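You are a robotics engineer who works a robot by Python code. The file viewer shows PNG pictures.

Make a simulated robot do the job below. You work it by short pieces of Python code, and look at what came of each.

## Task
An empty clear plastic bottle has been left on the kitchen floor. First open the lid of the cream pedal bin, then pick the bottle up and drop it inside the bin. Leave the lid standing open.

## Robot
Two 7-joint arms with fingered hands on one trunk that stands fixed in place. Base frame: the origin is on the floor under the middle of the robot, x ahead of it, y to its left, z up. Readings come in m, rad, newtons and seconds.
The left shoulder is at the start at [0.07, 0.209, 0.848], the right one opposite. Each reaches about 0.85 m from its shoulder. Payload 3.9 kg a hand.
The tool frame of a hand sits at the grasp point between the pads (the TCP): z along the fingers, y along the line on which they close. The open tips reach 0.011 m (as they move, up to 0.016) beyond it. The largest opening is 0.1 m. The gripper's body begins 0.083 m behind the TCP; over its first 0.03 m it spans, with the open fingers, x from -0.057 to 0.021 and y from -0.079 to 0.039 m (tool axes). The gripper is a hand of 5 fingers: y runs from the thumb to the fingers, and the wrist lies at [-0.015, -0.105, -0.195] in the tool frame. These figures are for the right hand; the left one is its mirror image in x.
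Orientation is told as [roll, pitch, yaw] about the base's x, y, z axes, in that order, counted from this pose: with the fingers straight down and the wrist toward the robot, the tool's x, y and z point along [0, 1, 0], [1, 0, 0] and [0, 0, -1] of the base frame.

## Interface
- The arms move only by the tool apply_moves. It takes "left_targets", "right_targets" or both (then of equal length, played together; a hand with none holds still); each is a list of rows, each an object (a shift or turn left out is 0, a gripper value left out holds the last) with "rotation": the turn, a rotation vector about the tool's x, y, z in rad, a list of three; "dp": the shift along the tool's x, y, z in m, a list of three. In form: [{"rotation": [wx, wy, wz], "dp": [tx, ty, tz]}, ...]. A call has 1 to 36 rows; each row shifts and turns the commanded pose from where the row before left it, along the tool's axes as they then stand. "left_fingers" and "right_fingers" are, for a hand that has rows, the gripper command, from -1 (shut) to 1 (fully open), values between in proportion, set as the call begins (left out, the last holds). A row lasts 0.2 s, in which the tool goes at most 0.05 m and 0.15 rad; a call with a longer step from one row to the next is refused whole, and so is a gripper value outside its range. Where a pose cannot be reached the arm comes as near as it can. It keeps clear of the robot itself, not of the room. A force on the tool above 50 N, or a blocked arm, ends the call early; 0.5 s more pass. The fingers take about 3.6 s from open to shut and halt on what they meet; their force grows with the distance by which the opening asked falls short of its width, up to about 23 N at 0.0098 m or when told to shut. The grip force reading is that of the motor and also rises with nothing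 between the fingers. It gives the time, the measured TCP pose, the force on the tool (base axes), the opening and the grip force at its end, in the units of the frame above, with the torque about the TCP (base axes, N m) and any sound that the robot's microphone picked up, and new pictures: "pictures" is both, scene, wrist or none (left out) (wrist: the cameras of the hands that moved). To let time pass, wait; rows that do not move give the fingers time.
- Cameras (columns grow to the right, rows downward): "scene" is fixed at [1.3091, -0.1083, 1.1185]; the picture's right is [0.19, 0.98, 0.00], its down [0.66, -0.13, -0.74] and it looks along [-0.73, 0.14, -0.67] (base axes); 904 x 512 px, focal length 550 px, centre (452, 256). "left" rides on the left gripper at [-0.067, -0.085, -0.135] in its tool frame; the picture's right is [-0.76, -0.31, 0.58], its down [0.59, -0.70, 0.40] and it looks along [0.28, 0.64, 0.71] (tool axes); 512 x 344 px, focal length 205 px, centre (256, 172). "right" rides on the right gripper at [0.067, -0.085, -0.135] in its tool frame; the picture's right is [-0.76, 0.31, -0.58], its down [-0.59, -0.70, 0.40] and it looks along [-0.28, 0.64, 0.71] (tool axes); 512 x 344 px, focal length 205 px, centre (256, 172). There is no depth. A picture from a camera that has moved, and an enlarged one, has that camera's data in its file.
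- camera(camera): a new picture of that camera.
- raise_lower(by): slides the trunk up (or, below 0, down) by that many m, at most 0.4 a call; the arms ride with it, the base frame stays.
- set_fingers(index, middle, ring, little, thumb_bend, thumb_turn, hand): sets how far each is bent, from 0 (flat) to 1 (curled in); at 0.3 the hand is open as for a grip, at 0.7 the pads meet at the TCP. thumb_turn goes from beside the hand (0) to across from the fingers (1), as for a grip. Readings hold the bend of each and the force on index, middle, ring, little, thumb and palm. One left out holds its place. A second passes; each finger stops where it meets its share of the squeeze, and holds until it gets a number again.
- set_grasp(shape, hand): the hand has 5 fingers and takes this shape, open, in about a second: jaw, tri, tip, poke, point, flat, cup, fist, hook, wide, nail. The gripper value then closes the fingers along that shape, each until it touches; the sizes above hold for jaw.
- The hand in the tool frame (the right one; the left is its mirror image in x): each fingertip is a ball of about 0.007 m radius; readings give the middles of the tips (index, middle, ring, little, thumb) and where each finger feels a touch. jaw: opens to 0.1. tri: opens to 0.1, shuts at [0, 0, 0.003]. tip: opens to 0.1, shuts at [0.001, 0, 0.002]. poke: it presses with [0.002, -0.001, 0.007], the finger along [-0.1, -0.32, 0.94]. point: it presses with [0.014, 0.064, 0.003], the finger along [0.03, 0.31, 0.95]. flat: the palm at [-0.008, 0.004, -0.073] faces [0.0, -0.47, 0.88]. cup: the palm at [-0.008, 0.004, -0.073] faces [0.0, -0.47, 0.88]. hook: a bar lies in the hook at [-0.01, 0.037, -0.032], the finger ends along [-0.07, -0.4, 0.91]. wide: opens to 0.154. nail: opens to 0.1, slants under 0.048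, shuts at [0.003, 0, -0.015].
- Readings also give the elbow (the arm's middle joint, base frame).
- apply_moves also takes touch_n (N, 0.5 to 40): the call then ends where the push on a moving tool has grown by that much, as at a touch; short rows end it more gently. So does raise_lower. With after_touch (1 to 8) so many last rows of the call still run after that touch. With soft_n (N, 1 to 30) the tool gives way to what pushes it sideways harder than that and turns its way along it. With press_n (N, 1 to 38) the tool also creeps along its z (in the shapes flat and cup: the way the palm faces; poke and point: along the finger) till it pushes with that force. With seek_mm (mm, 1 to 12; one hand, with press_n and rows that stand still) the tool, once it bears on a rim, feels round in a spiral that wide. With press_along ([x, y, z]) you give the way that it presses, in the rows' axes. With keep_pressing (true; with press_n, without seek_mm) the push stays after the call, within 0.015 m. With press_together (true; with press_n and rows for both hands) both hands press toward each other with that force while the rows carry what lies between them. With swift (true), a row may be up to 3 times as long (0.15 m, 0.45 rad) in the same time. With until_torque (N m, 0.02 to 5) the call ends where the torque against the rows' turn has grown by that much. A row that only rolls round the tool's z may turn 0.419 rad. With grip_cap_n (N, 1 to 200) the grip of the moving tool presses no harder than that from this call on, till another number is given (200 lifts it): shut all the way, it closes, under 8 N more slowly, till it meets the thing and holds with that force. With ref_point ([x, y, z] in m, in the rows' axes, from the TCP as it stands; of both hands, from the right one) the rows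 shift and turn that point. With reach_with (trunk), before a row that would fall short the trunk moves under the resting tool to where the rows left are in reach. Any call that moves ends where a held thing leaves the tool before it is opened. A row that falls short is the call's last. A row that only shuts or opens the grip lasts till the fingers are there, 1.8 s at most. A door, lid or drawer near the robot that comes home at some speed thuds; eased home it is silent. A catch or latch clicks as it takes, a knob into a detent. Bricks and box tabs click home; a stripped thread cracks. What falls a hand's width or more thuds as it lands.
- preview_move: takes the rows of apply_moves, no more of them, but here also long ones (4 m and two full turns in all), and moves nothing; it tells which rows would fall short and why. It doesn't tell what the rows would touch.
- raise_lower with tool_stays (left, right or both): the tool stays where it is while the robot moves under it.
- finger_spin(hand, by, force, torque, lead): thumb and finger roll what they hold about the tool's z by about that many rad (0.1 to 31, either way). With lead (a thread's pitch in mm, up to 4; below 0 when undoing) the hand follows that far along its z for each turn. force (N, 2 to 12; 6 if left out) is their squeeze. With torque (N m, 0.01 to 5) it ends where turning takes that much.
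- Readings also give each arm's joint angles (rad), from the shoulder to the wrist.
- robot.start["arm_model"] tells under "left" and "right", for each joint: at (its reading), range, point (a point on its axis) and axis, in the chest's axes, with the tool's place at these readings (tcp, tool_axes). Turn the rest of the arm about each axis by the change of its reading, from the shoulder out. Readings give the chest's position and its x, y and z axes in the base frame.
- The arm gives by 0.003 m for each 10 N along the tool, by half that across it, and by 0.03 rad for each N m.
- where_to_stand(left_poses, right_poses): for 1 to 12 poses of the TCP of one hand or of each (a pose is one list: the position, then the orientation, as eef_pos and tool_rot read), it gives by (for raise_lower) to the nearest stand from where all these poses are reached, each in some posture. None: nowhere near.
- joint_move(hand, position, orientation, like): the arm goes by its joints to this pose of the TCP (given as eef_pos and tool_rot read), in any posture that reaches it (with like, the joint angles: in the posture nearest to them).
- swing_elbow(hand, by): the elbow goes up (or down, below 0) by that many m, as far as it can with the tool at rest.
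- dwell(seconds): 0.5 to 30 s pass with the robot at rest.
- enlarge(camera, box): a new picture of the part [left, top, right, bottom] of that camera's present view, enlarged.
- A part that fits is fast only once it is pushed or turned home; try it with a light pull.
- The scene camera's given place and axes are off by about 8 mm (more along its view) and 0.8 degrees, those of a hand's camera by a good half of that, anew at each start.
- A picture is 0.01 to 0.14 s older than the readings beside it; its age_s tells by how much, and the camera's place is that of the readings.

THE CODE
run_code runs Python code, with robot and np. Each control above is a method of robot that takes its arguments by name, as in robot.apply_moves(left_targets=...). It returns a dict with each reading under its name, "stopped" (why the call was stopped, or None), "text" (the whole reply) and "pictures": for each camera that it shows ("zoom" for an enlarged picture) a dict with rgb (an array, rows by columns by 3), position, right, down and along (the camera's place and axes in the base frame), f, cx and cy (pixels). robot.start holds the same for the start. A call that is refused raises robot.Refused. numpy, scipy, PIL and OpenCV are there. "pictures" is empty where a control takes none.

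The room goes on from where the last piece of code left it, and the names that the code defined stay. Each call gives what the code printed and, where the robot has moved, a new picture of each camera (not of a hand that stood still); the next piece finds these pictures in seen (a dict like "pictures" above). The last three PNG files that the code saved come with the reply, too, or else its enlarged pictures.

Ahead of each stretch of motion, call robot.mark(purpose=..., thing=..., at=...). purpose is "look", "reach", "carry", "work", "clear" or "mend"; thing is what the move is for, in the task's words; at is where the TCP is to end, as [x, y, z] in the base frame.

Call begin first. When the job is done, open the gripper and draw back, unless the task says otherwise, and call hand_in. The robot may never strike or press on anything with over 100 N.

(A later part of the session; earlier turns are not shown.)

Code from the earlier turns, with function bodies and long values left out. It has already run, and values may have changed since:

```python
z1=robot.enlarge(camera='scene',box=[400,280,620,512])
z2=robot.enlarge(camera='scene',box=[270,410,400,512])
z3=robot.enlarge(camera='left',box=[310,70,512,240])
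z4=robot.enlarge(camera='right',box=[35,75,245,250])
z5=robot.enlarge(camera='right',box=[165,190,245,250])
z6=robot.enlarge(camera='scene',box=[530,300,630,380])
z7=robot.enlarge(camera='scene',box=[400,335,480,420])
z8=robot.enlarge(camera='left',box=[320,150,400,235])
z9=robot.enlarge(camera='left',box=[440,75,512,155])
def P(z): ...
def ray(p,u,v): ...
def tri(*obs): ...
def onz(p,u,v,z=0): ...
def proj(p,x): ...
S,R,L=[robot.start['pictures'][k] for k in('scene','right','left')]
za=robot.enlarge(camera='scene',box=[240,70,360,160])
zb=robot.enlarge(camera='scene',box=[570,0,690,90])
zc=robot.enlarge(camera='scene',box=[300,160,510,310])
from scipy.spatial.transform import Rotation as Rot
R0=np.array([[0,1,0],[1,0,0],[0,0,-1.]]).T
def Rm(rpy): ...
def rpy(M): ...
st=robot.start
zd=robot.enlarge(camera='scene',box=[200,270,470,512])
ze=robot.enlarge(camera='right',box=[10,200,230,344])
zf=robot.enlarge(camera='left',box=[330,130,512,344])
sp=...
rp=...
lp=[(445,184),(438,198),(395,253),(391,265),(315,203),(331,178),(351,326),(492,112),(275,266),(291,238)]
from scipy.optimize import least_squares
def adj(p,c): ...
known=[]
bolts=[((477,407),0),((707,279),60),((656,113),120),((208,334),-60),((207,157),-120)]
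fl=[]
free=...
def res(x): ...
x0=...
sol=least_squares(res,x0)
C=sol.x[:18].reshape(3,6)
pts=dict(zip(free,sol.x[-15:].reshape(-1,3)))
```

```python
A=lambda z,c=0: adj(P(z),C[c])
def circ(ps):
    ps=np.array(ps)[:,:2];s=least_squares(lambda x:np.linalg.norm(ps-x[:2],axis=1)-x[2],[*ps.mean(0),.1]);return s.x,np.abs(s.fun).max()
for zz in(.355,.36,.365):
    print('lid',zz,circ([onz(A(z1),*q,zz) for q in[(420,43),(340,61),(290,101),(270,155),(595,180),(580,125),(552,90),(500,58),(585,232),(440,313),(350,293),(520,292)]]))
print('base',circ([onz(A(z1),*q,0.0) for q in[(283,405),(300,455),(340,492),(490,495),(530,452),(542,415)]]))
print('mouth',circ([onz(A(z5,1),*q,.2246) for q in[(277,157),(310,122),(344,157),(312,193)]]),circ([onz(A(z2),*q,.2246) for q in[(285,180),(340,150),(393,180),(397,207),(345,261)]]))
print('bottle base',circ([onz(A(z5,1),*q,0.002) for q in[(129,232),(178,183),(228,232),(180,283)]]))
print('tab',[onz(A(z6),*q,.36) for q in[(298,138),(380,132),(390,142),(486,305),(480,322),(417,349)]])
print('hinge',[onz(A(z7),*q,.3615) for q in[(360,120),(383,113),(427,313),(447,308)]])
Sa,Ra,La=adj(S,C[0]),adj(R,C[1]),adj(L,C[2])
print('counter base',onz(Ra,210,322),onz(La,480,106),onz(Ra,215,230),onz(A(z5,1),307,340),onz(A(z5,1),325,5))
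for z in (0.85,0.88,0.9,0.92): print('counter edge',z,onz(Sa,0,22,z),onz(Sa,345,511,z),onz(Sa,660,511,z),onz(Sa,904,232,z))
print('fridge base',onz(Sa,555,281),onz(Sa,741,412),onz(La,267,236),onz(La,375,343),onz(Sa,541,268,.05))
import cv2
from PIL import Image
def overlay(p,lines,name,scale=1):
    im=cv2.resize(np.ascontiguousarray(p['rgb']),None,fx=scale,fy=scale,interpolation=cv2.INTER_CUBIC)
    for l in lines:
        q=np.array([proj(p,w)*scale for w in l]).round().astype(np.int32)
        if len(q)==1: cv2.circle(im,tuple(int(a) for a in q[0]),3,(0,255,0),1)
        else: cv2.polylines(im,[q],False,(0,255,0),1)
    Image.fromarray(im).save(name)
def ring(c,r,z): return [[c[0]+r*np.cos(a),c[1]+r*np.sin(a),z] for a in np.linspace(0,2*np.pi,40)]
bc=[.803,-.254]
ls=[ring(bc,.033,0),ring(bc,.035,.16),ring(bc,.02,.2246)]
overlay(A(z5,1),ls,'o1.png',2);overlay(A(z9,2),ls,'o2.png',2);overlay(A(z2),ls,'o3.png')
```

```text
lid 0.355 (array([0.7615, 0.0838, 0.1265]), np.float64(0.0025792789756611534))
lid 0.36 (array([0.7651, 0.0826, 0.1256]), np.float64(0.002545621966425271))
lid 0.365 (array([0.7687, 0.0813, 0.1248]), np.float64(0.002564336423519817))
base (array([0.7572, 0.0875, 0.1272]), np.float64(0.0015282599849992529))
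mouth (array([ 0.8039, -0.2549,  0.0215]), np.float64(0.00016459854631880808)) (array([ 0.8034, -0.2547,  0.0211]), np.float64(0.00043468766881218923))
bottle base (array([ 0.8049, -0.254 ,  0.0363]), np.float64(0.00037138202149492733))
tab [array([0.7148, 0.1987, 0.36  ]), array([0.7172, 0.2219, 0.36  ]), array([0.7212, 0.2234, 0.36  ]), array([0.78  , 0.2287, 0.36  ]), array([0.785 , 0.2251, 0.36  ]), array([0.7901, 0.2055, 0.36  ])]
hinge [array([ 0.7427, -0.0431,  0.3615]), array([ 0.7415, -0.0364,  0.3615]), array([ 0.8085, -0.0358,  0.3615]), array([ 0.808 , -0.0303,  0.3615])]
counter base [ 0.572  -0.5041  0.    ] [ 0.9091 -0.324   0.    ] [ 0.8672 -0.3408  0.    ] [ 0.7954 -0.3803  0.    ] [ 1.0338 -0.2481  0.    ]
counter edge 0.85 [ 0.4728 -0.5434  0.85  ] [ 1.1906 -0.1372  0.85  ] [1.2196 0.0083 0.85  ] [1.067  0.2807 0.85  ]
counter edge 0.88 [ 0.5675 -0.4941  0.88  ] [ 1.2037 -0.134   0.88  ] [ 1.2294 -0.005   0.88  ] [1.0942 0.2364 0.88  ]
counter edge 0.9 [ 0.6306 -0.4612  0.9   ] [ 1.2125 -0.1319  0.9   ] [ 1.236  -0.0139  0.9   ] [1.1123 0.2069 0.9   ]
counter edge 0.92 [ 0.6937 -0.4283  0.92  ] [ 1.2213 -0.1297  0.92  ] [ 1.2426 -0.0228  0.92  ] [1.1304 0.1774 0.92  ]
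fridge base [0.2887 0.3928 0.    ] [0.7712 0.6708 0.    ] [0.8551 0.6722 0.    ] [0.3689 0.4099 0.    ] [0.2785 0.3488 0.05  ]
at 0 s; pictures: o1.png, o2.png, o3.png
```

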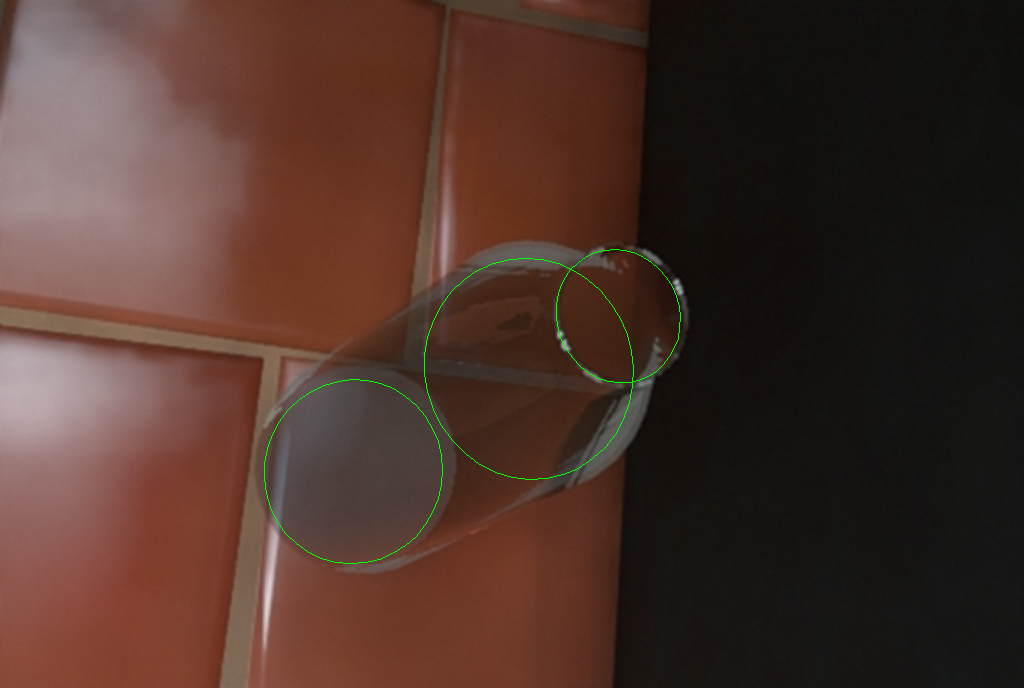

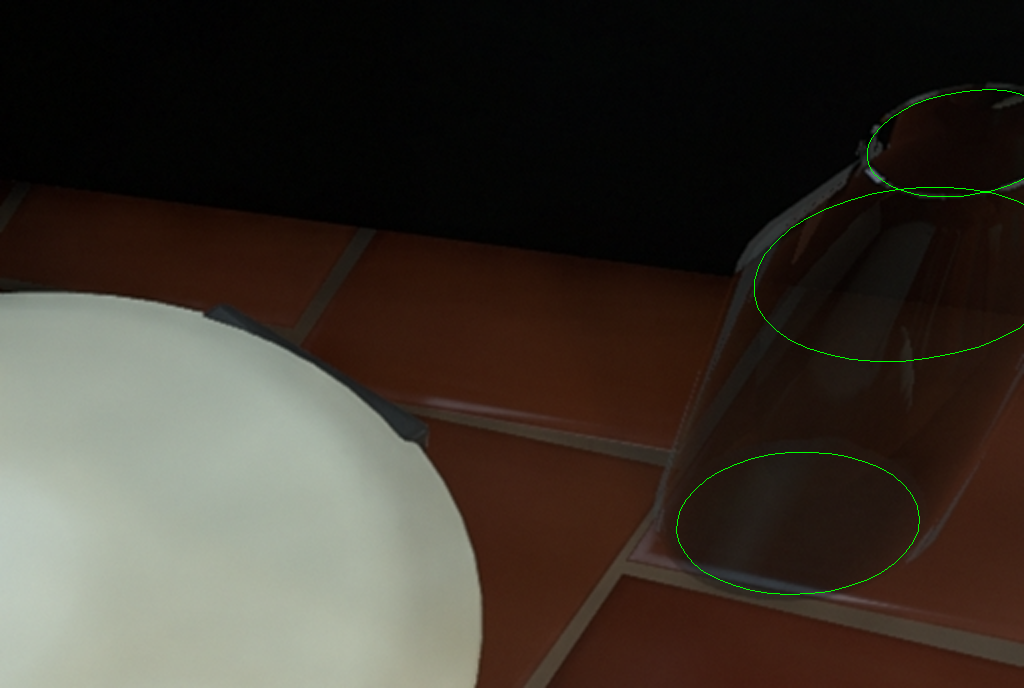

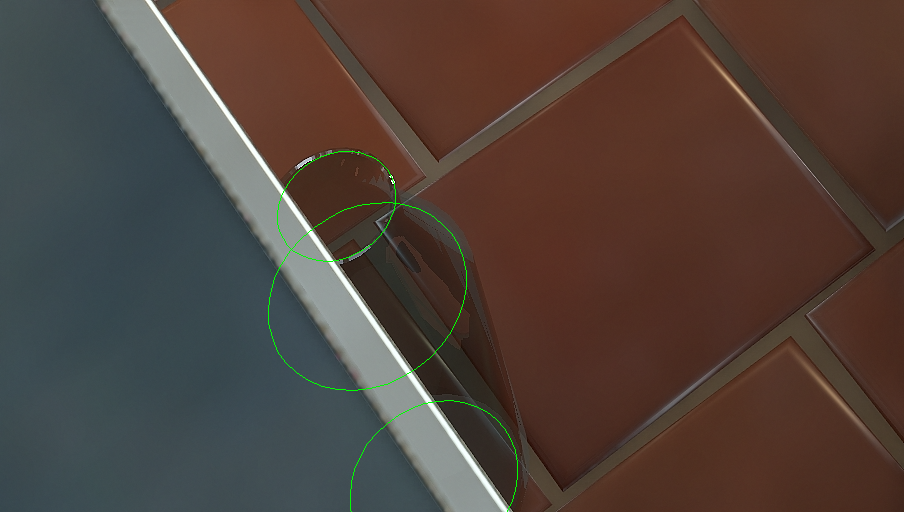

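```python
from scipy.spatial.transform import Slerp
rad=np.radians
def Rz(a): return Rot.from_euler('z',a,degrees=True).as_matrix()
def Ry(a): return Rot.from_euler('y',a,degrees=True).as_matrix()
binc=np.array([.7635,.0835,0]);ax=Rz(5.8)@[1,0,0];ur=Rz(5.8)@[0,1,0];up=np.array([0,0,1.])
H=binc-0.122*ur+up*.358
tipL=np.array([-.014,.062,-.004])
ML=Rz(-17)@Ry(-70)@R0
def lidtip(phi,r=.257,off=-.010,a=0.0):
    c,s=np.cos(rad(phi)),np.sin(rad(phi))
    return H+a*ax+r*(c*ur+s*up)+off*(-s*ur+c*up)
pose=lambda p,M:[float(a) for a in (*p,*rpy(M))]
LP=[pose(lidtip(f)-ML@tipL,ML) for f in(-4,30,60,90,105)]
bot=np.array([.804,-.2545,0])
Mside=np.array([[0,0,1],[0,-1,0],[1,0,0.]]).T
MR=Rz(22)@Ry(25)@Mside
MD=Rz(50)@Ry(25)@Mside
g=bot+up*.135+MR[:,2]*.012
RP=[pose(g-MR[:,2]*.1,MR),pose(g,MR),pose([.58,-.15,.5],MR),pose([.6,.05,.56],MD),pose(binc+up*.56,MD),pose(binc+up*.43,MD)]
print(np.array(LP),np.array(RP))
print(robot.where_to_stand(left_poses=LP)['text'])
print(robot.where_to_stand(right_poses=RP)['text'])
print(robot.where_to_stand(right_poses=RP[:2])['text'])
AM=robot.start['arm_model']
def fk(h,q,chest):
    m=AM[h];Rr=np.eye(3);t=np.zeros(3);ps=[]
    for i in range(7):
        p=np.array(m['point'][i]);ps.append(Rr@p+t+chest)
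        Q=Rot.from_rotvec(np.array(m['axis'][i])*(q[i]-m['at'][i])).as_matrix()
        t=t+Rr@(p-Q@p);Rr=Rr@Q
    return Rr@m['tcp']+t+chest,Rr@np.array(m['tool_axes']).T,np.array(ps)
def ik(h,p,M,q0,chest):
    rg=np.array(AM[h]['range'])
    def f(q):
        a,B,_=fk(h,q,chest);return np.r_[(a-p)*10,Rot.from_matrix(B@M.T).as_rotvec()*3,(q-q0)*.03]
    s=least_squares(f,np.clip(q0,rg[:,0]+1e-4,rg[:,1]-1e-4),bounds=(rg[:,0],rg[:,1]));return s.x,np.abs(s.fun[:6]).max()
for zs in(.45,.5,.55):
  ch=np.array([0,0,zs]);print('zs',zs)
  for h,PP in(('left',LP),('right',RP)):
    q=np.array(st[h+'_joint angles']);p0,M0,_=fk(h,q,ch)
    for pp in PP:
        p1,M1=np.array(pp[:3]),Rm(pp[3:]);sl=Slerp([0,1],Rot.from_matrix([M0,M1]))
        for s in np.linspace(0,1,8)[1:]: q,e=ik(h,p0+(p1-p0)*s,sl(s).as_matrix(),q,ch)
        p0,M0=p1,M1;ps=fk(h,q,ch)[2];print(h,q.round(2),round(e,3),'elbow',ps[3].round(2),'wrist',ps[5].round(2))
```

```text
[[ 0.7374  0.235   0.2705 -0.     -1.2217 -0.2967]
 [ 0.7402  0.207   0.4182 -0.     -1.2217 -0.2967]
 [ 0.7494  0.1171  0.5159 -0.     -1.2217 -0.2967]
 [ 0.7622 -0.0094  0.5554 -0.     -1.2217 -0.2967]
 [ 0.769  -0.076   0.5492 -0.     -1.2217 -0.2967]] [[ 0.7301 -0.2844  0.1722  1.1345  0.     -1.1868]
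 [ 0.8141 -0.2504  0.1299  1.1345  0.     -1.1868]
 [ 0.58   -0.15    0.5     1.1345  0.     -1.1868]
 [ 0.6     0.05    0.56    1.1345  0.     -0.6981]
 [ 0.7635  0.0835  0.56    1.1345  0.     -0.6981]
 [ 0.7635  0.0835  0.43    1.1345  0.     -0.6981]]
by: -0.4
by: -0.4
by: -0.4
zs 0.45
left [ 1.87  0.55  0.32  1.39 -1.27  1.45 -0.41] 0.0 elbow [0.32 0.35 0.5 ] wrist [0.53 0.31 0.24]
left [ 2.28  0.59  0.3   1.62 -1.08  1.17 -0.38] 0.0 elbow [0.27 0.36 0.59] wrist [0.53 0.29 0.39]
left [ 2.42  0.43  0.42  1.62 -0.73  0.98 -0.47] 0.0 elbow [0.27 0.32 0.63] wrist [0.54 0.2  0.48]
left [ 2.39  0.13  0.55  1.43 -0.36  0.92 -0.61] 0.0 elbow [0.29 0.23 0.64] wrist [0.56 0.07 0.52]
left [ 2.31 -0.03  0.6   1.27 -0.21  0.91 -0.69] 0.0 elbow [0.3  0.18 0.63] wrist [0.56 0.   0.52]
right [ 1.92  0.41  0.27  1.5  -0.07  0.99  0.54] 0.0 elbow [ 0.33 -0.32  0.51] wrist [ 0.52 -0.26  0.24]
right [1.57 0.22 0.4  0.88 0.17 0.73 0.46] 0.0 elbow [ 0.35 -0.26  0.42] wrist [ 0.61 -0.22  0.2 ]
right [ 2.97  0.48  0.51  2.22  0.79  1.18 -0.23] 0.0 elbow [ 0.14 -0.33  0.7 ] wrist [ 0.37 -0.12  0.57]
right [ 2.74  0.33  0.86  1.87  1.01  0.85 -0.44] 0.0 elbow [ 0.2  -0.28  0.7 ] wrist [ 0.4  -0.02  0.63]
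right [ 2.29  0.05  0.9   1.05  1.27  0.7  -0.87] 0.0 elbow [ 0.3  -0.2   0.63] wrist [0.57 0.01 0.63]
right [ 2.16  0.05  0.8   1.24  0.78  0.65 -0.32] 0.0 elbow [ 0.32 -0.2   0.59] wrist [0.57 0.01 0.5 ]
zs 0.5
left [ 1.71  0.49  0.31  1.26 -1.28  1.54 -0.4 ] 0.0 elbow [0.33 0.34 0.51] wrist [0.53 0.31 0.24]
left [ 2.15  0.55  0.29  1.57 -1.13  1.29 -0.41] 0.0 elbow [0.29 0.35 0.61] wrist [0.53 0.29 0.39]
left [ 2.33  0.42  0.41  1.62 -0.8   1.11 -0.5 ] 0.0 elbow [0.28 0.31 0.66] wrist [0.54 0.2  0.48]
left [ 2.29  0.15  0.57  1.46 -0.45  1.03 -0.66] 0.0 elbow [0.3  0.24 0.67] wrist [0.56 0.07 0.52]
left [ 2.21 -0.01  0.62  1.29 -0.32  1.02 -0.73] 0.0 elbow [0.32 0.19 0.65] wrist [0.56 0.   0.52]
right [ 1.75  0.4   0.32  1.37 -0.13  1.01  0.57] 0.0 elbow [ 0.34 -0.31  0.52] wrist [ 0.52 -0.26  0.24]
right [1.35 0.17 0.46 0.61 0.15 0.66 0.48] 0.0 elbow [ 0.34 -0.25  0.41] wrist [ 0.61 -0.22  0.2 ]
right [ 2.9   0.4   0.46  2.27  0.65  1.17 -0.02] 0.0 elbow [ 0.16 -0.31  0.76] wrist [ 0.37 -0.12  0.57]
right [ 2.72  0.28  0.78  1.95  0.83  0.83 -0.21] 0.0 elbow [ 0.2  -0.27  0.75] wrist [ 0.4  -0.02  0.63]
right [ 2.29  0.03  0.8   1.15  1.14  0.62 -0.61] 0.0 elbow [ 0.3  -0.2   0.67] wrist [0.57 0.01 0.63]
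right [ 2.1   0.03  0.74  1.25  0.61  0.66 -0.13] 0.0 elbow [ 0.33 -0.2   0.63] wrist [0.57 0.01 0.5 ]
zs 0.55
left [ 1.54  0.41  0.3   1.08 -1.26  1.59 -0.37] 0.0 elbow [0.34 0.32 0.51] wrist [0.53 0.31 0.24]
left [ 2.02  0.5   0.28  1.5  -1.16  1.41 -0.43] 0.0 elbow [0.31 0.34 0.64] wrist [0.53 0.29 0.39]
left [ 2.22  0.4   0.4   1.6  -0.87  1.22 -0.53] 0.0 elbow [0.3  0.31 0.69] wrist [0.54 0.2  0.48]
left [ 2.19  0.15  0.57  1.45 -0.54  1.14 -0.68] 0.0 elbow [0.32 0.24 0.7 ] wrist [0.56 0.07 0.52]
left [ 2.1  -0.01  0.63  1.29 -0.42  1.12 -0.76] 0.0 elbow [0.33 0.19 0.68] wrist [0.56 0.   0.52]
right [ 1.58  0.37  0.36  1.21 -0.17  1.01  0.61] 0.0 elbow [ 0.34 -0.3   0.52] wrist [ 0.52 -0.26  0.24]
right [1.08 0.08 0.56 0.19 0.16 0.49 0.47] 0.1 elbow [ 0.31 -0.21  0.39] wrist [ 0.6  -0.22  0.21]
right [2.73 0.43 0.47 2.29 0.45 1.3  0.05] 0.0 elbow [ 0.2  -0.32  0.78] wrist [ 0.37 -0.12  0.57]
right [ 2.59  0.3   0.8   2.01  0.61  0.93 -0.11] 0.0 elbow [ 0.23 -0.27  0.78] wrist [ 0.4  -0.02  0.63]
right [ 2.21  0.05  0.8   1.22  0.9   0.64 -0.42] 0.0 elbow [ 0.31 -0.2   0.71] wrist [0.57 0.01 0.63]
right [ 1.98  0.04  0.77  1.24  0.43  0.71 -0.06] 0.0 elbow [ 0.34 -0.2   0.64] wrist [0.57 0.01 0.5 ]
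at 0 s; pictures: scene
```

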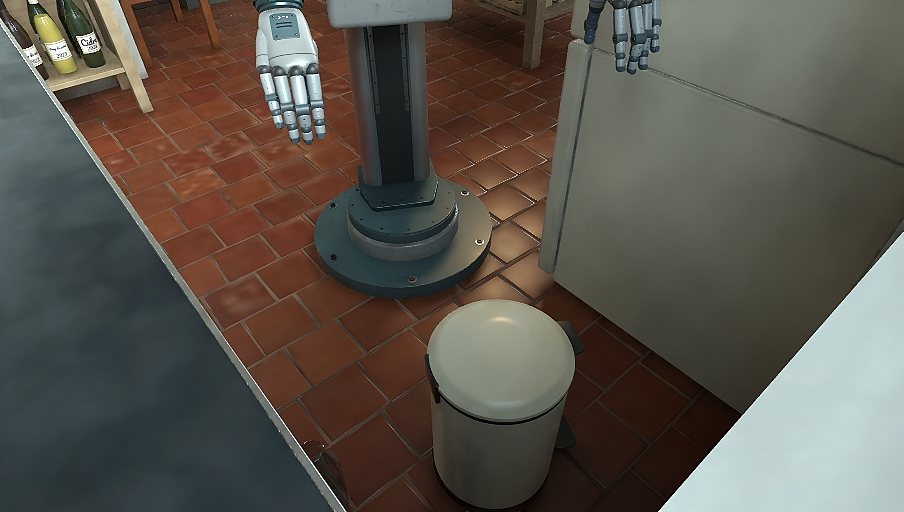

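```python
def plane(p,a,b):
    o,d1=ray(p,*a);_,d2=ray(p,*b);n=np.cross(d1,d2);return o,n/np.linalg.norm(n)
def hit(pl,p,q):
    o,d=ray(p,*q);return o+d*((pl[0]-o)@pl[1])/(d@pl[1])
pl=plane(La,(267,236),(375,343));print('bottom',hit(pl,Sa,(555,281)),hit(pl,Sa,(741,412)))
pl=plane(La,(153,235),(195,343));a=hit(pl,Sa,(595,49));b=hit(pl,Sa,(904,165));print('seam',a,b)
nF=np.cross(b-a,up);nF/=np.linalg.norm(nF);pF=a;print(nF)
print('door',hit((pF,nF),Sa,(569,45)),hit((pF,nF),Sa,(540,266)))
def ik2(h,p,M,q0,chest,ey):
    rg=np.array(AM[h]['range'])
    def f(q):
        a,B,ps=fk(h,q,chest);return np.r_[(a-p)*10,Rot.from_matrix(B@M.T).as_rotvec()*3,(q-q0)*.01,ps[3][1]-ey]
    s=least_squares(f,np.clip(q0,rg[:,0]+1e-4,rg[:,1]-1e-4),bounds=(rg[:,0],rg[:,1]));return s.x,np.abs(s.fun[:6]).max()
ch=np.array([0,0,.449])
q0=np.array(st['left_joint angles'])
print('start clearance',((fk('left',q0,ch)[2]-pF)@nF).round(3))
for yaw,pit in((-10,65),(-15,70),(-5,60)):
  M=Rz(yaw)@Ry(-pit)@R0;fd=M@[-.03,.31,.95]
  p=lidtip(-4)-M@tipL-.08*fd
  for seed in([2,.1,0,1.5,-1,1.4,-.5],[2,.1,0,1.5,-2.5,-1.4,-2.5],[2,.1,0,1.5,2.5,-1.4,2.5]):
    q,e=ik2('left',p,M,np.array(seed),ch,.22);ps=fk('left',q,ch)[2]
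    print(yaw,pit,q.round(2),round(e,3),ps[3].round(2),ps[5].round(2),((ps-pF)@nF).round(3))
```

```text
bottom [0.3251 0.3748 0.0398] [0.8026 0.6251 0.0654]
seam [0.3137 0.3756 0.6777] [0.8053 0.6196 0.6954]
[ 0.4447 -0.8957  0.    ]
door [0.2538 0.3458 0.6643] [0.2645 0.3511 0.0441]
start clearance [0.103 0.041 0.04  0.047 0.08  0.142 0.155]
-10 65 [ 2.13  0.01 -0.26  1.87 -0.89  1.92 -0.34] 0.0 [0.33 0.22 0.58] [0.44 0.3  0.27] [0.103 0.041 0.072 0.146 0.144 0.119 0.151]
-10 65 [ 2.13  0.01 -0.26  1.87 -2.79 -1.92 -2.24] 0.0 [0.33 0.22 0.58] [0.44 0.3  0.27] [0.103 0.041 0.073 0.146 0.145 0.119 0.151]
-10 65 [ 1.98  1.04  0.53  1.88  2.56 -1.24  3.  ] 0.013 [0.23 0.45 0.49] [0.44 0.3  0.27] [ 0.103  0.041 -0.008 -0.104 -0.04   0.122  0.153]
-15 70 [ 2.    0.01 -0.33  1.73 -1.    2.1  -0.34] 0.0 [0.34 0.22 0.54] [0.45 0.33 0.24] [0.103 0.041 0.075 0.153 0.144 0.104 0.138]
-15 70 [ 2.    0.01 -0.33  1.73 -2.71 -2.1  -2.04] 0.0 [0.34 0.22 0.54] [0.45 0.33 0.24] [0.103 0.041 0.075 0.152 0.144 0.104 0.138]
-15 70 [ 1.21  1.21  1.4   1.73  2.03 -0.97  3.  ] 0.008 [0.19 0.47 0.4 ] [0.45 0.33 0.24] [ 0.103  0.041 -0.019 -0.138 -0.072  0.105  0.14 ]
-5 60 [ 2.26  0.02 -0.18  1.99 -0.74  1.73 -0.35] 0.0 [0.31 0.22 0.61] [0.43 0.28 0.3 ] [0.103 0.041 0.069 0.138 0.145 0.139 0.168]
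-5 60 [ 2.26  0.02 -0.18  1.98 -2.81 -1.73 -2.42] 0.0 [0.31 0.22 0.61] [0.43 0.28 0.3 ] [0.103 0.041 0.069 0.138 0.145 0.139 0.168]
-5 60 [ 2.2   0.88  0.32  1.98  2.86 -1.32  3.  ] 0.023 [0.24 0.42 0.54] [0.43 0.28 0.3 ] [ 0.103  0.041  0.001 -0.076 -0.012  0.138  0.166]
at 0 s; pictures: none, as the robot has not moved
```

```python
def show(r,hs=('left','right')):
    global last
    last=r
    print('stopped',r['stopped'],'t',r['time'],'chest',r.get('chest position'))
    for h in hs:
        print(h,{k[len(h)+1:]:v for k,v in r.items() if k.startswith(h+'_')})
    for k,v in r.items():
        if not k.startswith(('left_','right_')) and k not in('stopped','time','text','pictures','chest position','chest axes'):print(k,v)
robot.mark(purpose='reach',thing='lid of the cream pedal bin',at=[.556,.277,.377])
r=robot.raise_lower(by=-0.4);show(r)
```

```text
stopped None t 5.3 chest [-0.0012, -0.0002, 0.4484]
left {'eef_pos': [0.5552, 0.2762, 0.3782], 'tool_rot': [0.0, 0.0, 0.073], 'ft_force': [0.1, -0.2, 0.8], 'torque': [0.04, 0.01, -0.01], 'finger_gap': 0.0998, 'grasp_force': 0.0, 'shape': 'jaw', 'bend': [0.3, 0.3, 0.3, 0.3, 0.3, 0.98], 'finger forces': [0.0, 0.0, 0.1, 0.0, 0.0, 0.0], 'fingertips': [[-0.0057, 0.0549, -0.0002], [0.0113, 0.0568, 0.0037], [0.0276, 0.0577, -0.0003], [0.0425, 0.0533, -0.021], [0.0002, -0.0581, 0.0039]], 'joint angles': [2.96, 0.098, -0.159, 1.93, 0.131, -0.431, -0.031], 'elbow': [0.1518, 0.2446, 0.725]}
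right {'eef_pos': [0.5768, -0.1651, 0.332], 'tool_rot': [-0.001, -0.001, 0.071], 'ft_force': [-0.6, 0.1, -0.2], 'torque': [0.0, -0.02, -0.02], 'finger_gap': 0.1003, 'grasp_force': 0.1, 'shape': 'jaw', 'bend': [0.3, 0.3, 0.3, 0.3, 0.3, 0.98], 'finger forces': [0.0, 0.1, 0.0, 0.1, 0.0, 0.0], 'fingertips': [[0.0065, 0.055, 0.0], [-0.0106, 0.0572, 0.0044], [-0.0279, 0.0573, -0.0004], [-0.0433, 0.0531, -0.0202], [-0.0007, -0.0573, 0.0027]], 'joint angles': [2.819, 0.016, 0.066, 1.915, -0.003, -0.3, 0.119], 'elbow': [0.1896, -0.2097, 0.715]}
trunk travel left (down, up) [-0.09, 0.75]
at 5 s; pictures: scene, right, left
```

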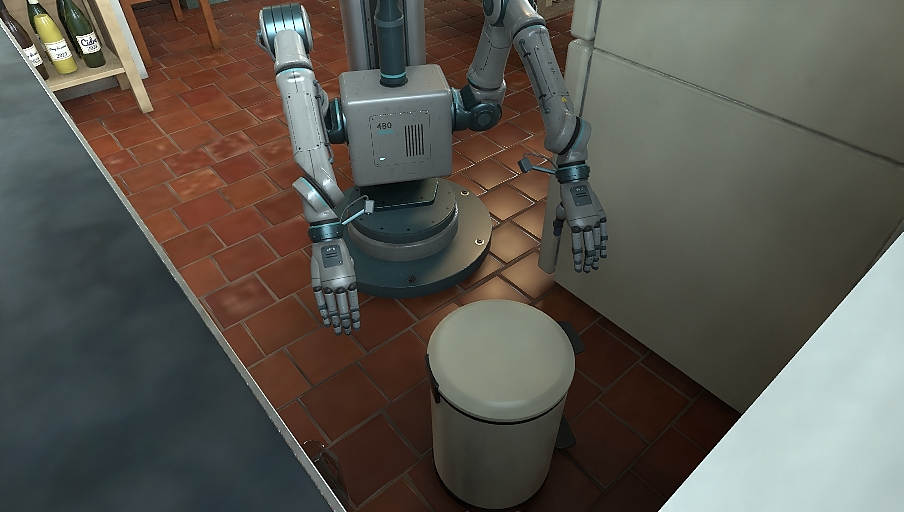

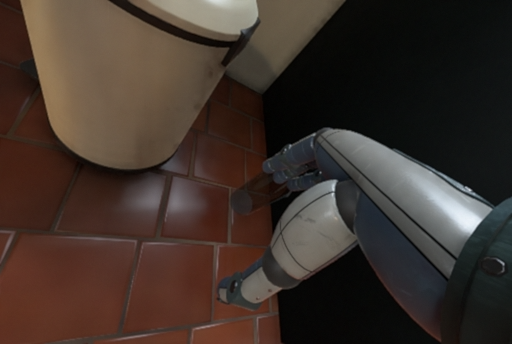

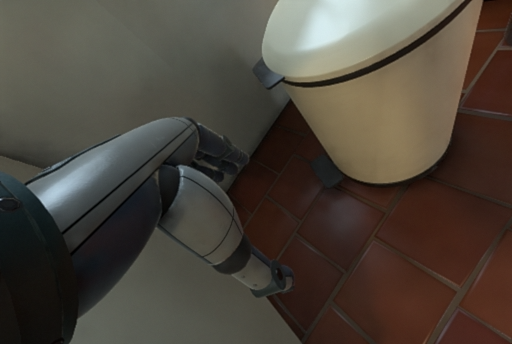

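```python
y1=robot.enlarge(camera='left',box=[235,45,325,110])
y2=robot.enlarge(camera='right',box=[195,5,285,75])
print(proj(A(y1,2),pts['tabn']),proj(A(y1,2),pts['tabf']))
print(proj(A(y2,1),pts['hn']),proj(A(y2,1),pts['hf']))
```

```text
[182.9587 222.3947] [101.8636 130.1294]
[275.4696 119.0215] [352.2654  55.6305]
at 5 s; pictures: 023_zoom.png, 024_zoom.png
```

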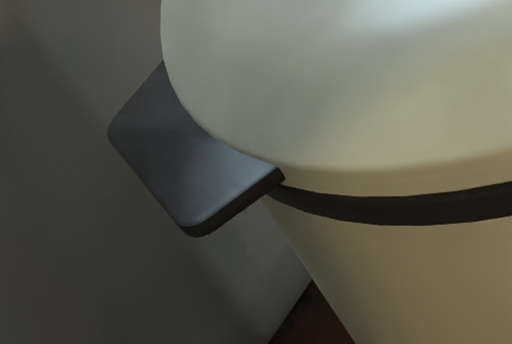

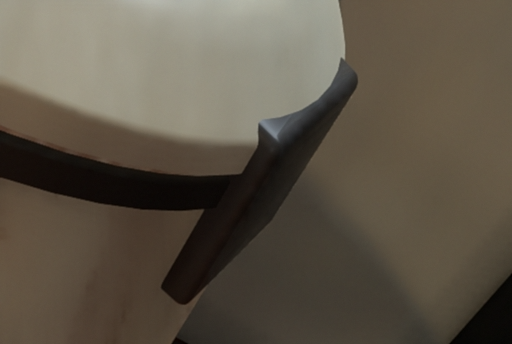

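```python
for q in[(275,215),(355,340)]:
    o,d=ray(A(y1,2),*q);d2=d[:2]/np.linalg.norm(d[:2]);v=binc[:2]-o[:2];print('body r',abs(v[0]*d2[1]-v[1]*d2[0]))
for q in[(110,138),(180,222),(200,225),(277,168)]:
    w=onz(A(y1,2),*q,.358)-binc;print('tab',w@ax,w@ur)
ML=Rz(-8)@Ry(-66)@R0;fd=ML@[-.03,.31,.95];print(fd)
tipgoal=binc+.138*ur+.0*ax+up*.333
pre=tipgoal-ML@tipL-.085*np.r_[fd[:2],0]
q0=np.array(last['left_joint angles'])
q1,e=ik2('left',pre,ML,np.array([2,.1,0,1.5,-1,1.4,-.5]),ch,.21);print(pre,q1,e)
for s in np.linspace(0,1,9):
    a,B,ps=fk('left',q0+(q1-q0)*s,ch);t=a+B@tipL
    print(t.round(3),round(np.linalg.norm((t-binc)[:2]),3),ps[3].round(2),((ps[3:]-pF)@nF).round(3))
```

```text
body r 0.11917545661450545
body r 0.12028811426330738
tab 0.025714981992663387 0.14232996768466225
tab -0.029847625210356523 0.1425460250912037
tab -0.03679785181792177 0.1394324499590618
tab -0.041199722285651615 0.11786688628951379
[ 0.9801 -0.168  -0.1032]
[0.6468 0.2519 0.2747] [ 2.1007 -0.0216 -0.2633  1.8852 -0.8434  1.9862 -0.3706] 3.160060364715278e-05
[0.619 0.267 0.383] 0.234 [0.15 0.24 0.73] [0.047 0.08  0.142 0.155]
[0.658 0.287 0.371] 0.23 [0.18 0.24 0.72] [0.064 0.093 0.146 0.157]
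[0.688 0.298 0.363] 0.228 [0.21 0.23 0.7 ] [0.08  0.105 0.148 0.16 ]
[0.709 0.299 0.359] 0.222 [0.23 0.23 0.69] [0.095 0.117 0.148 0.162]
[0.721 0.29  0.355] 0.211 [0.26 0.23 0.67] [0.11  0.127 0.146 0.163]
[0.721 0.274 0.35 ] 0.196 [0.28 0.22 0.65] [0.123 0.135 0.142 0.164]
[0.711 0.257 0.345] 0.181 [0.3  0.22 0.62] [0.136 0.143 0.137 0.163]
[0.692 0.243 0.34 ] 0.174 [0.32 0.21 0.6 ] [0.147 0.149 0.13  0.159]
[0.666 0.235 0.333] 0.18 [0.33 0.21 0.57] [0.157 0.153 0.122 0.152]
at 5 s; pictures: none, as the robot has not moved
```

```python
fl_=lambda v:[float(a) for a in v]
robot.mark(purpose='reach',thing='lid of the cream pedal bin',at=fl_(tipgoal-ML@tipL))
r=robot.set_grasp(shape='point',hand='left');show(r,['left'])
r=robot.joint_move(hand='left',position=fl_(pre),orientation=fl_(rpy(ML)),like=fl_(q1));show(r,['left'])
```

```text
stopped None t 6.9 chest [-0.0012, -0.0002, 0.4484]
left {'eef_pos': [0.5555, 0.2772, 0.3772], 'tool_rot': [0.0, 0.0, 0.073], 'ft_force': [-0.4, -0.7, -0.1], 'torque': [0.01, -0.04, -0.01], 'finger_gap': 0.0, 'grasp_force': 0.1, 'shape': 'point', 'bend': [0.22, 0.96, 0.96, 0.96, 0.96, 0.57], 'finger forces': [0.1, 0.1, 0.0, 0.1, 0.0, 0.1], 'fingertips': [[-0.0137, 0.068, -0.0054], [0.0092, -0.0175, -0.0376], [0.0239, -0.021, -0.0436], [0.0351, -0.0167, -0.048], [-0.018, 0.0335, -0.0248]], 'joint angles': [2.96, 0.098, -0.159, 1.932, 0.131, -0.431, -0.031], 'elbow': [0.1493, 0.2408, 0.7255]}
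trunk travel left (down, up) [-0.09, 0.75]
stopped None t 10.4 chest [-0.0007, 0.0005, 0.4481]
left {'eef_pos': [0.6476, 0.2518, 0.2749], 'tool_rot': [0.004, -1.15, -0.139], 'ft_force': [-0.7, -0.6, 0.2], 'torque': [0.02, -0.05, 0.02], 'finger_gap': 0.093, 'grasp_force': 0.0, 'shape': 'point', 'bend': [0.26, 1.0, 1.0, 1.0, 1.0, 0.87], 'finger forces': [0.0, 0.1, 0.0, 0.0, 0.0, 0.0], 'fingertips': [[-0.0136, 0.0617, -0.0036], [0.0088, -0.0187, -0.045], [0.0238, -0.0219, -0.0495], [0.0337, -0.0196, -0.0553], [-0.0174, 0.0297, -0.0251]], 'joint angles': [2.105, -0.031, -0.267, 1.888, -0.833, 1.981, -0.363], 'elbow': [0.3304, 0.2099, 0.5713]}
trunk travel left (down, up) [-0.09, 0.75]
at 10 s; pictures: scene, left
```

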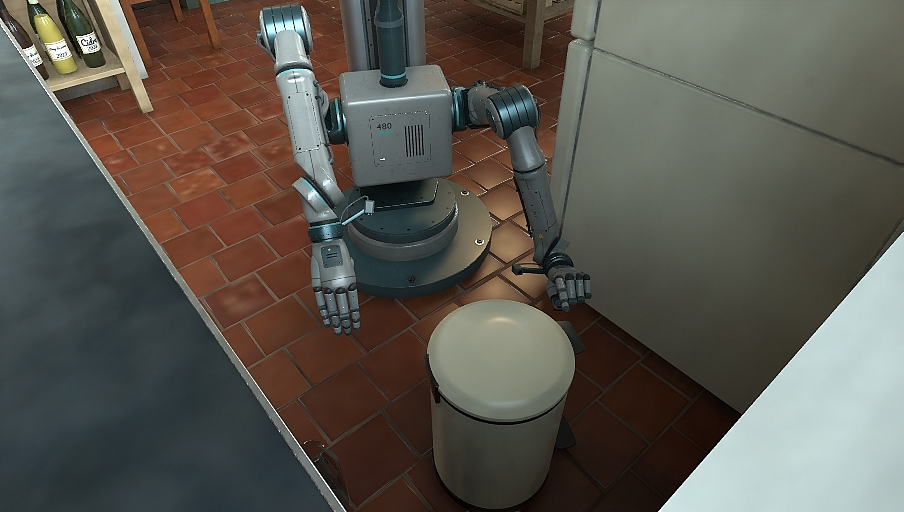

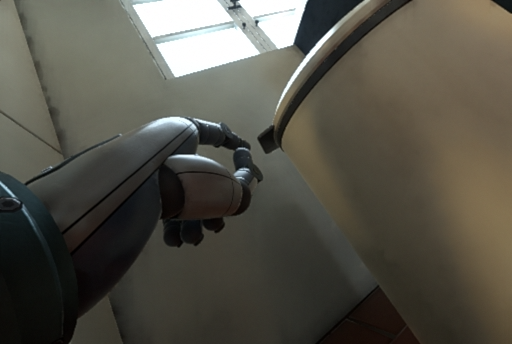

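```python
y3=robot.enlarge(camera='left',box=[185,100,305,190])
y4=robot.enlarge(camera='scene',box=[520,255,630,365])
def cur(h): return np.array(last[h+'_eef_pos']),Rm(last[h+'_tool_rot'])
p,M=cur('left');tipL=np.array(last['left_fingertips'][0]);t=p+M@tipL;print(t)
tabu=[binc+a*ax+b*ur+.353*up for a,b in[(-.04,.118),(-.04,.1425),(.032,.1425),(.032,.118)]]
overlay(A(y3,2),[tabu,[t]],'o1.png',2);overlay(A(y4),[tabu,[t]],'o2.png')
```

```text
[0.6675 0.2353 0.3327]
at 10 s; pictures: o1.png, o2.png
```

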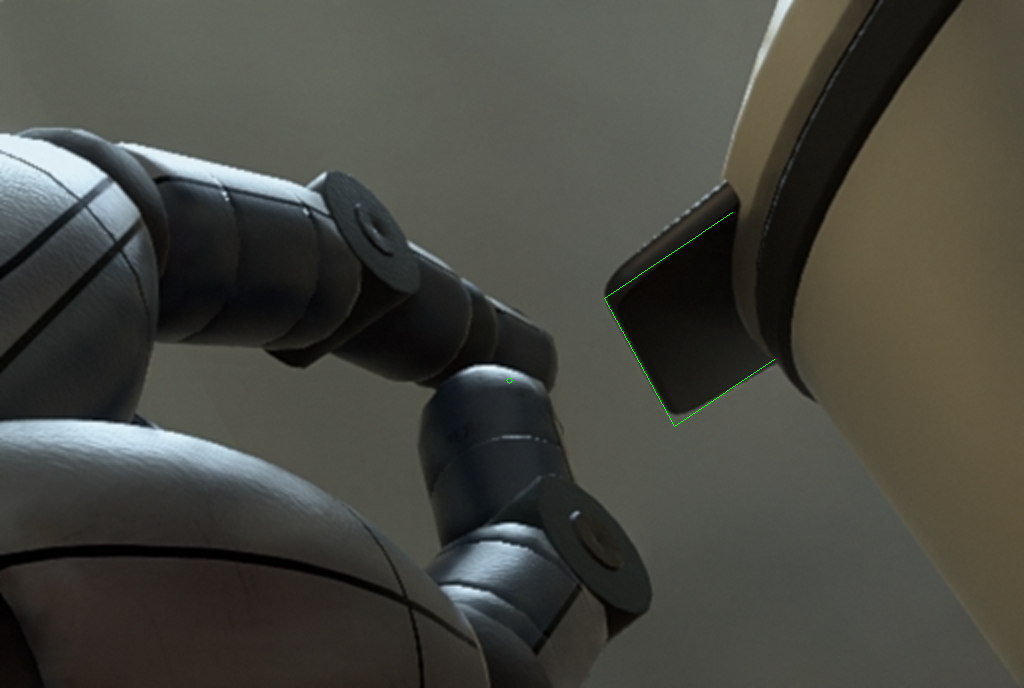

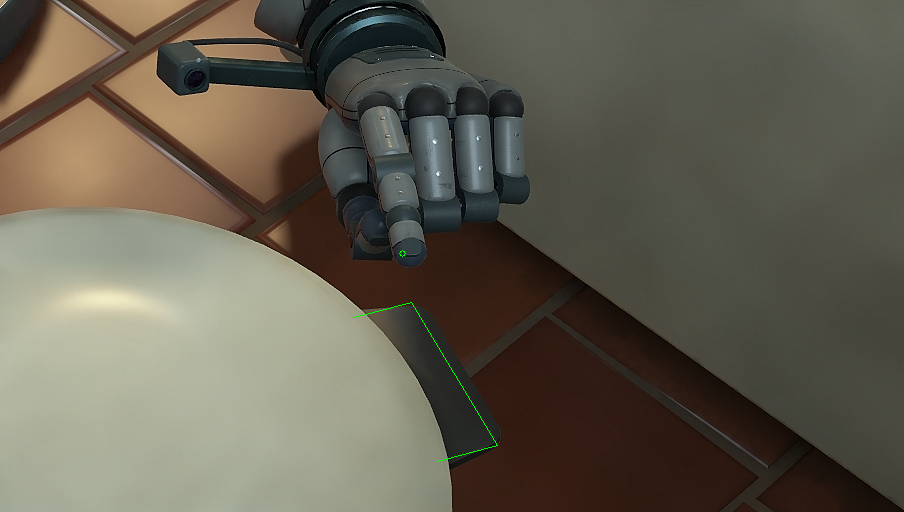

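```python
from scipy.interpolate import PchipInterpolator, CubicSpline
def rows_from(p,M,poses):
    out=[]
    for q,N in poses:
        out.append({'dp':fl_(M.T@(q-p)),'rotation':fl_(Rot.from_matrix(M.T@N).as_rotvec())});p,M=q,N
    return out
def path(p,M,wps,step=.03,rstep=.1,ease=.25):
    ps=np.array([p]+[w[0] for w in wps]);rv=np.array([Rot.from_matrix(N@M.T).as_rotvec() for N in [M]+[w[1] for w in wps]])
    d=np.maximum(np.linalg.norm(np.diff(ps,axis=0),axis=1)/step,np.linalg.norm(np.diff(rv,axis=0),axis=1)/rstep)
    s=np.r_[0,np.cumsum(d)];f=PchipInterpolator(s,np.c_[ps,rv])
    n=max(2,int(np.ceil(s[-1]/(1-ease*.7))));tt=(np.arange(n)+.5)/n
    v=np.minimum(1,.3+.7*np.minimum(tt,1-tt)/ease);u=np.cumsum(v)/v.sum()*s[-1]
    return [(x[:3],Rot.from_rotvec(x[3:]).as_matrix()@M) for x in f(u)]
def go(h,wps,step=.03,rstep=.1,preview=False,**kw):
    p,M=cur(h);rows=rows_from(p,M,path(p,M,wps,step,rstep))
    print(len(rows),'rows, max',max(np.linalg.norm(r['dp']) for r in rows).round(3),max(np.linalg.norm(r['rotation']) for r in rows).round(3))
    if preview: print(robot.preview_move(**{h+'_targets':rows})['text']);return
    r=robot.apply_moves(**{h+'_targets':rows},**kw);show(r,[h]);return r
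TL=lambda t:(t-ML@tipL,ML)
wps=[TL(binc+.134*ur-.010*ax+.332*up),TL(lidtip(0,.2555,-.012,-.007)),TL(lidtip(8,.254,-.012,-.006)),TL(lidtip(18,.251,-.012,-.005))]
go('left',wps,step=.015,preview=True)
robot.mark(purpose='work',thing='lid of the cream pedal bin',at=fl_(wps[-1][0]))
r=go('left',wps,step=.015)
```

```text
14 rows, max 0.016 0.001
every row is in reach
left fingertips at the last pose, as now bent (base frame): [[0.745, 0.203, 0.425], [0.678, 0.235, 0.367], [0.675, 0.25, 0.367], [0.673, 0.261, 0.371], [0.712, 0.204, 0.404]]
14 rows, max 0.016 0.001
stopped None t 13.5 chest [-0.0007, 0.0005, 0.4481]
left {'eef_pos': [0.7255, 0.2203, 0.3662], 'tool_rot': [0.0, -1.149, -0.147], 'ft_force': [0.1, 0.6, -0.1], 'torque': [-0.03, -0.01, 0.01], 'finger_gap': 0.093, 'grasp_force': 0.1, 'shape': 'point', 'bend': [0.26, 1.0, 1.0, 1.0, 1.0, 0.87], 'finger forces': [0.9, 0.0, 0.0, 0.0, 0.0, 0.1], 'fingertips': [[-0.0136, 0.0617, -0.0036], [0.0088, -0.0187, -0.045], [0.0238, -0.0219, -0.0495], [0.0337, -0.0196, -0.0553], [-0.0174, 0.0297, -0.0251]], 'touch': [[-0.0149, 0.0596, -0.0357], None, None, None, None], 'joint angles': [2.288, -0.007, -0.162, 1.724, -0.661, 1.506, -0.188], 'elbow': [0.3057, 0.2123, 0.6156]}
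left joints allow a turn about the tool's z of [2.269, -5.934]
trunk travel left (down, up) [-0.09, 0.75]
at 14 s; pictures: scene, left
```

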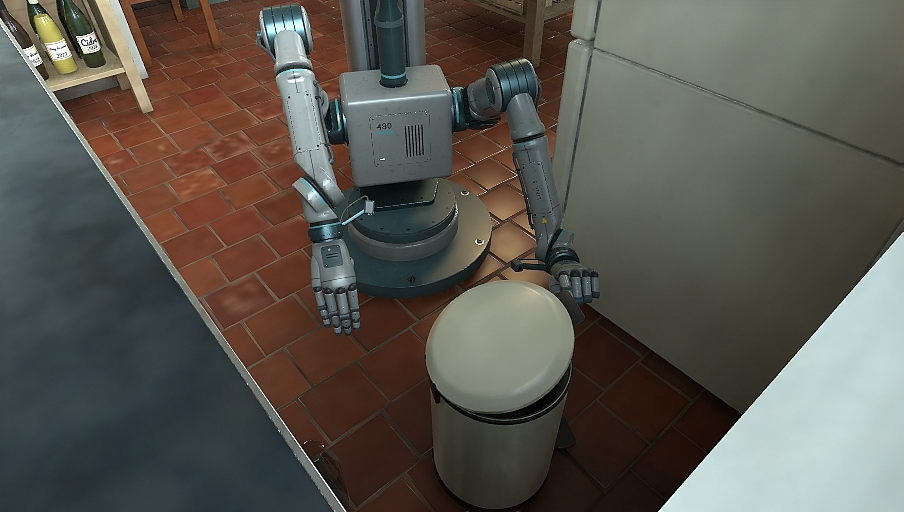

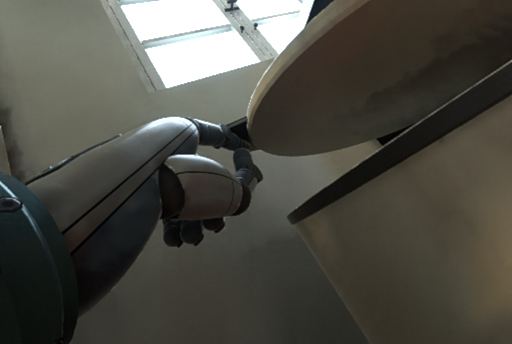

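```python
wps=[TL(lidtip(f,.250,-.012,-.003)) for f in(26,34,42,50,58,66,74,82)]
robot.mark(purpose='work',thing='lid of the cream pedal bin',at=fl_(wps[-1][0]))
r=go('left',wps,step=.022)
```

```text
16 rows, max 0.021 0.003
stopped None t 17.2 chest [-0.0007, 0.0005, 0.4484]
left {'eef_pos': [0.7484, 0.0252, 0.5462], 'tool_rot': [-0.001, -1.159, -0.135], 'ft_force': [0.4, 0.8, -0.5], 'torque': [-0.01, 0.01, 0.05], 'finger_gap': 0.093, 'grasp_force': 0.1, 'shape': 'point', 'bend': [0.26, 1.0, 1.0, 1.0, 1.0, 0.87], 'finger forces': [0.2, 0.0, 0.0, 0.0, 0.0, 0.1], 'fingertips': [[-0.0142, 0.0628, -0.0045], [0.0088, -0.0187, -0.045], [0.0238, -0.0219, -0.0495], [0.0337, -0.0196, -0.0553], [-0.0174, 0.0297, -0.0251]], 'joint angles': [2.606, -0.155, 0.248, 1.557, -0.03, 0.92, -0.426], 'elbow': [0.2385, 0.1572, 0.6756]}
left joints allow a turn about the tool's z of [2.793, -2.618]
trunk travel left (down, up) [-0.09, 0.75]
at 17 s; pictures: scene, left
```

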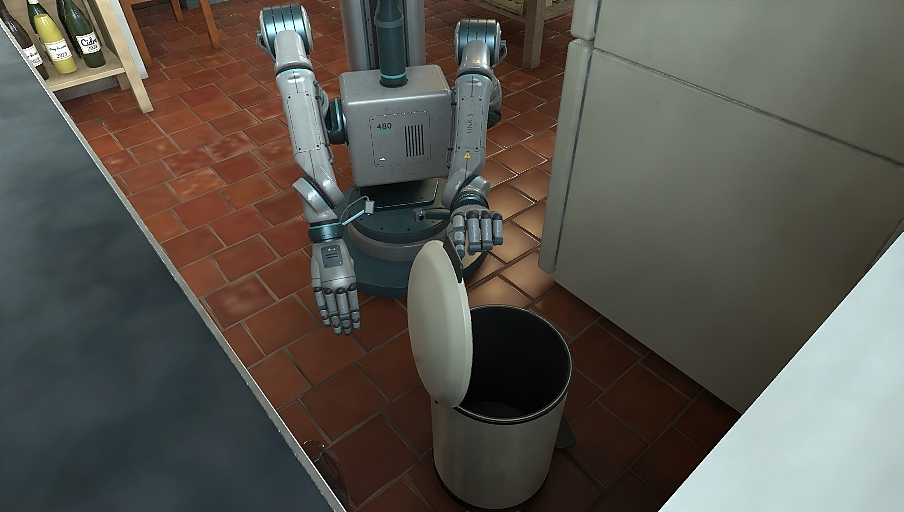

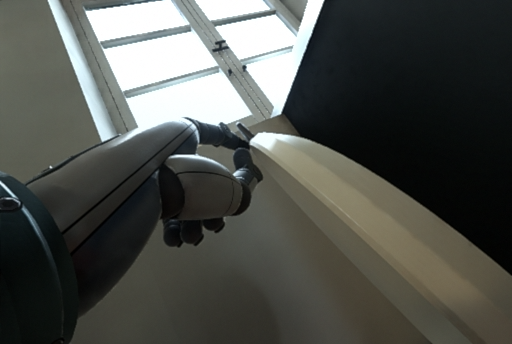

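```python
wps=[TL(lidtip(f,.250,-.012,-.003)) for f in(89,96)]
robot.mark(purpose='work',thing='lid of the cream pedal bin',at=fl_(wps[-1][0]))
r=go('left',wps,step=.006,touch_n=2.0)
y5=robot.enlarge(camera='scene',box=[370,200,590,430])
y6=robot.enlarge(camera='left',box=[185,100,325,200])
```

```text
13 rows, max 0.006 0.002
stopped None t 20.3 chest [-0.0004, 0.0011, 0.448]
left {'eef_pos': [0.7536, -0.0357, 0.5529], 'tool_rot': [-0.001, -1.15, -0.136], 'ft_force': [-0.1, 0.1, -0.6], 'torque': [-0.03, 0.03, -0.01], 'finger_gap': 0.0, 'grasp_force': 0.0, 'shape': 'point', 'bend': [0.26, 1.0, 1.0, 1.0, 1.0, 0.87], 'finger forces': [0.0, 0.0, 0.1, 0.0, 0.1, 0.0], 'fingertips': [[-0.0141, 0.062, -0.0031], [0.0088, -0.0187, -0.045], [0.0238, -0.0219, -0.0495], [0.0337, -0.0196, -0.0553], [-0.0174, 0.0297, -0.0251]], 'joint angles': [2.522, -0.176, 0.393, 1.407, 0.136, 0.89, -0.661], 'elbow': [0.2556, 0.1496, 0.6601]}
left joints allow a turn about the tool's z of [0.873, -1.396]
trunk travel left (down, up) [-0.09, 0.75]
at 20 s; pictures: scene, left, 036_zoom.png, 037_zoom.png
```

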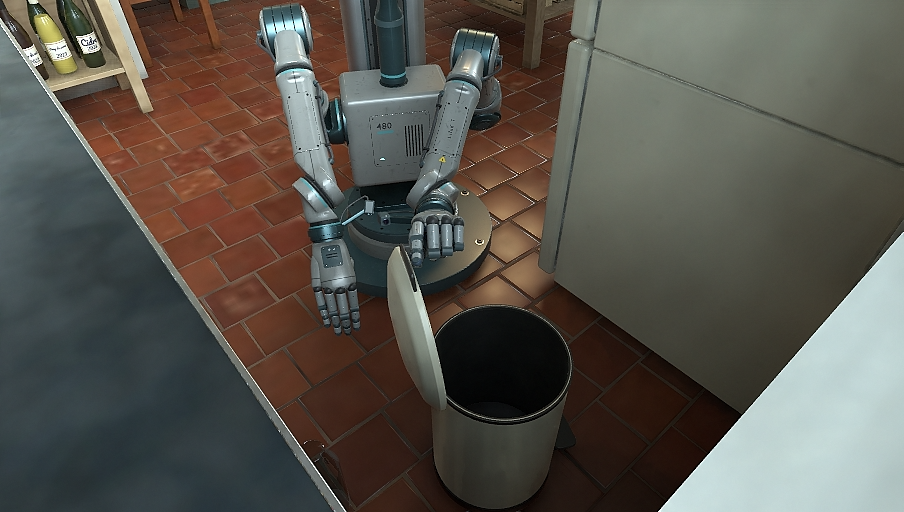

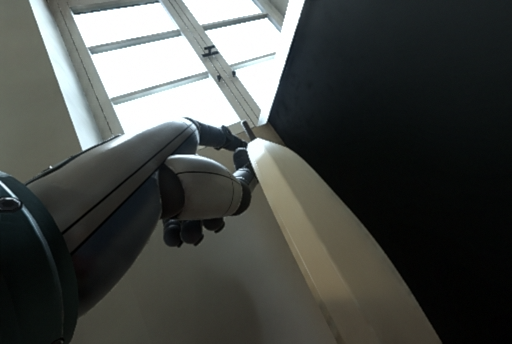

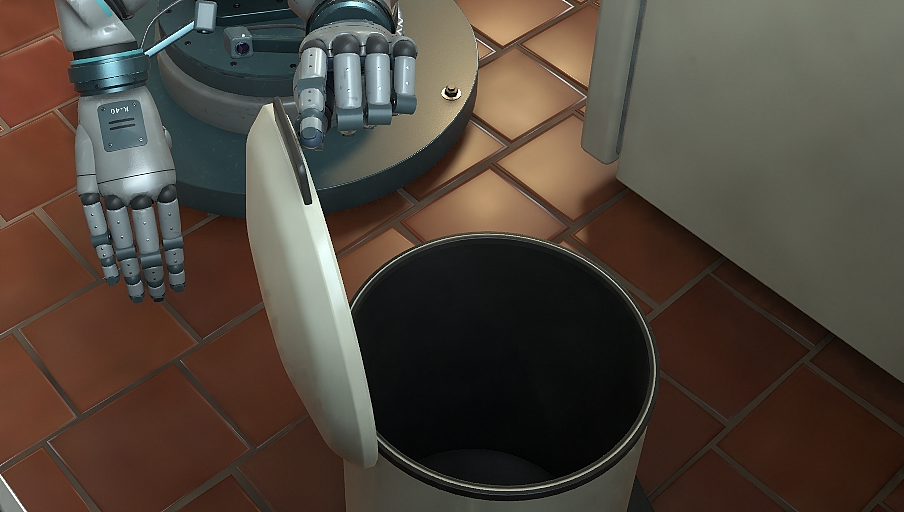

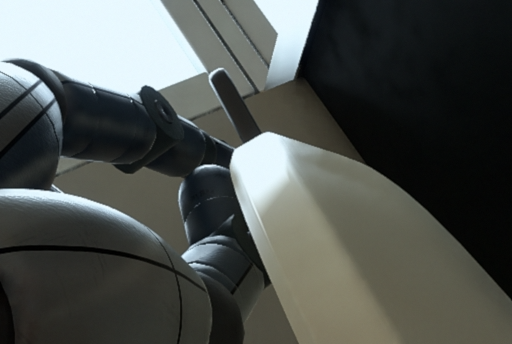

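```python
w,e=tri((A(y5),277,99),(A(y6,2),217,72));print(w,e,(w-H)@ax,(w-H)@ur,(w-H)@up,np.degrees(np.arctan2((w-H)@up,(w-H)@ur)))
p,M=cur('left')
for t in last['left_fingertips']:
    w=p+M@t;print((w-H)@ax,(w-H)@ur,(w-H)@up)
print('rim inner',circ([onz(A(y5),*q,.35) for q in[(480,241),(560,254),(630,303),(650,370),(620,445),(510,487),(420,466),(370,293),(415,255)]]))
y7=robot.enlarge(camera='scene',box=[385,215,465,300])
```

```text
[ 0.7518 -0.0686  0.6221] [0.0012, 0.0012] -0.027010767094822842 -0.02813899713581823 0.2641 96.08173474234374
-0.0033540648727448342 -0.014575322419598405 0.25276343440169424
-0.06715751765410169 0.024454132468017822 0.19620964527706797
-0.068880948717004 0.040307660305333504 0.1951208659225243
-0.07077675218865014 0.05095725281509573 0.19958540493264743
-0.0364703620480374 -0.00994085399751198 0.23226922634569958
rim inner (array([0.7664, 0.084 , 0.1153]), np.float64(0.0023503678201971523))
at 20 s; pictures: 039_zoom.png
```

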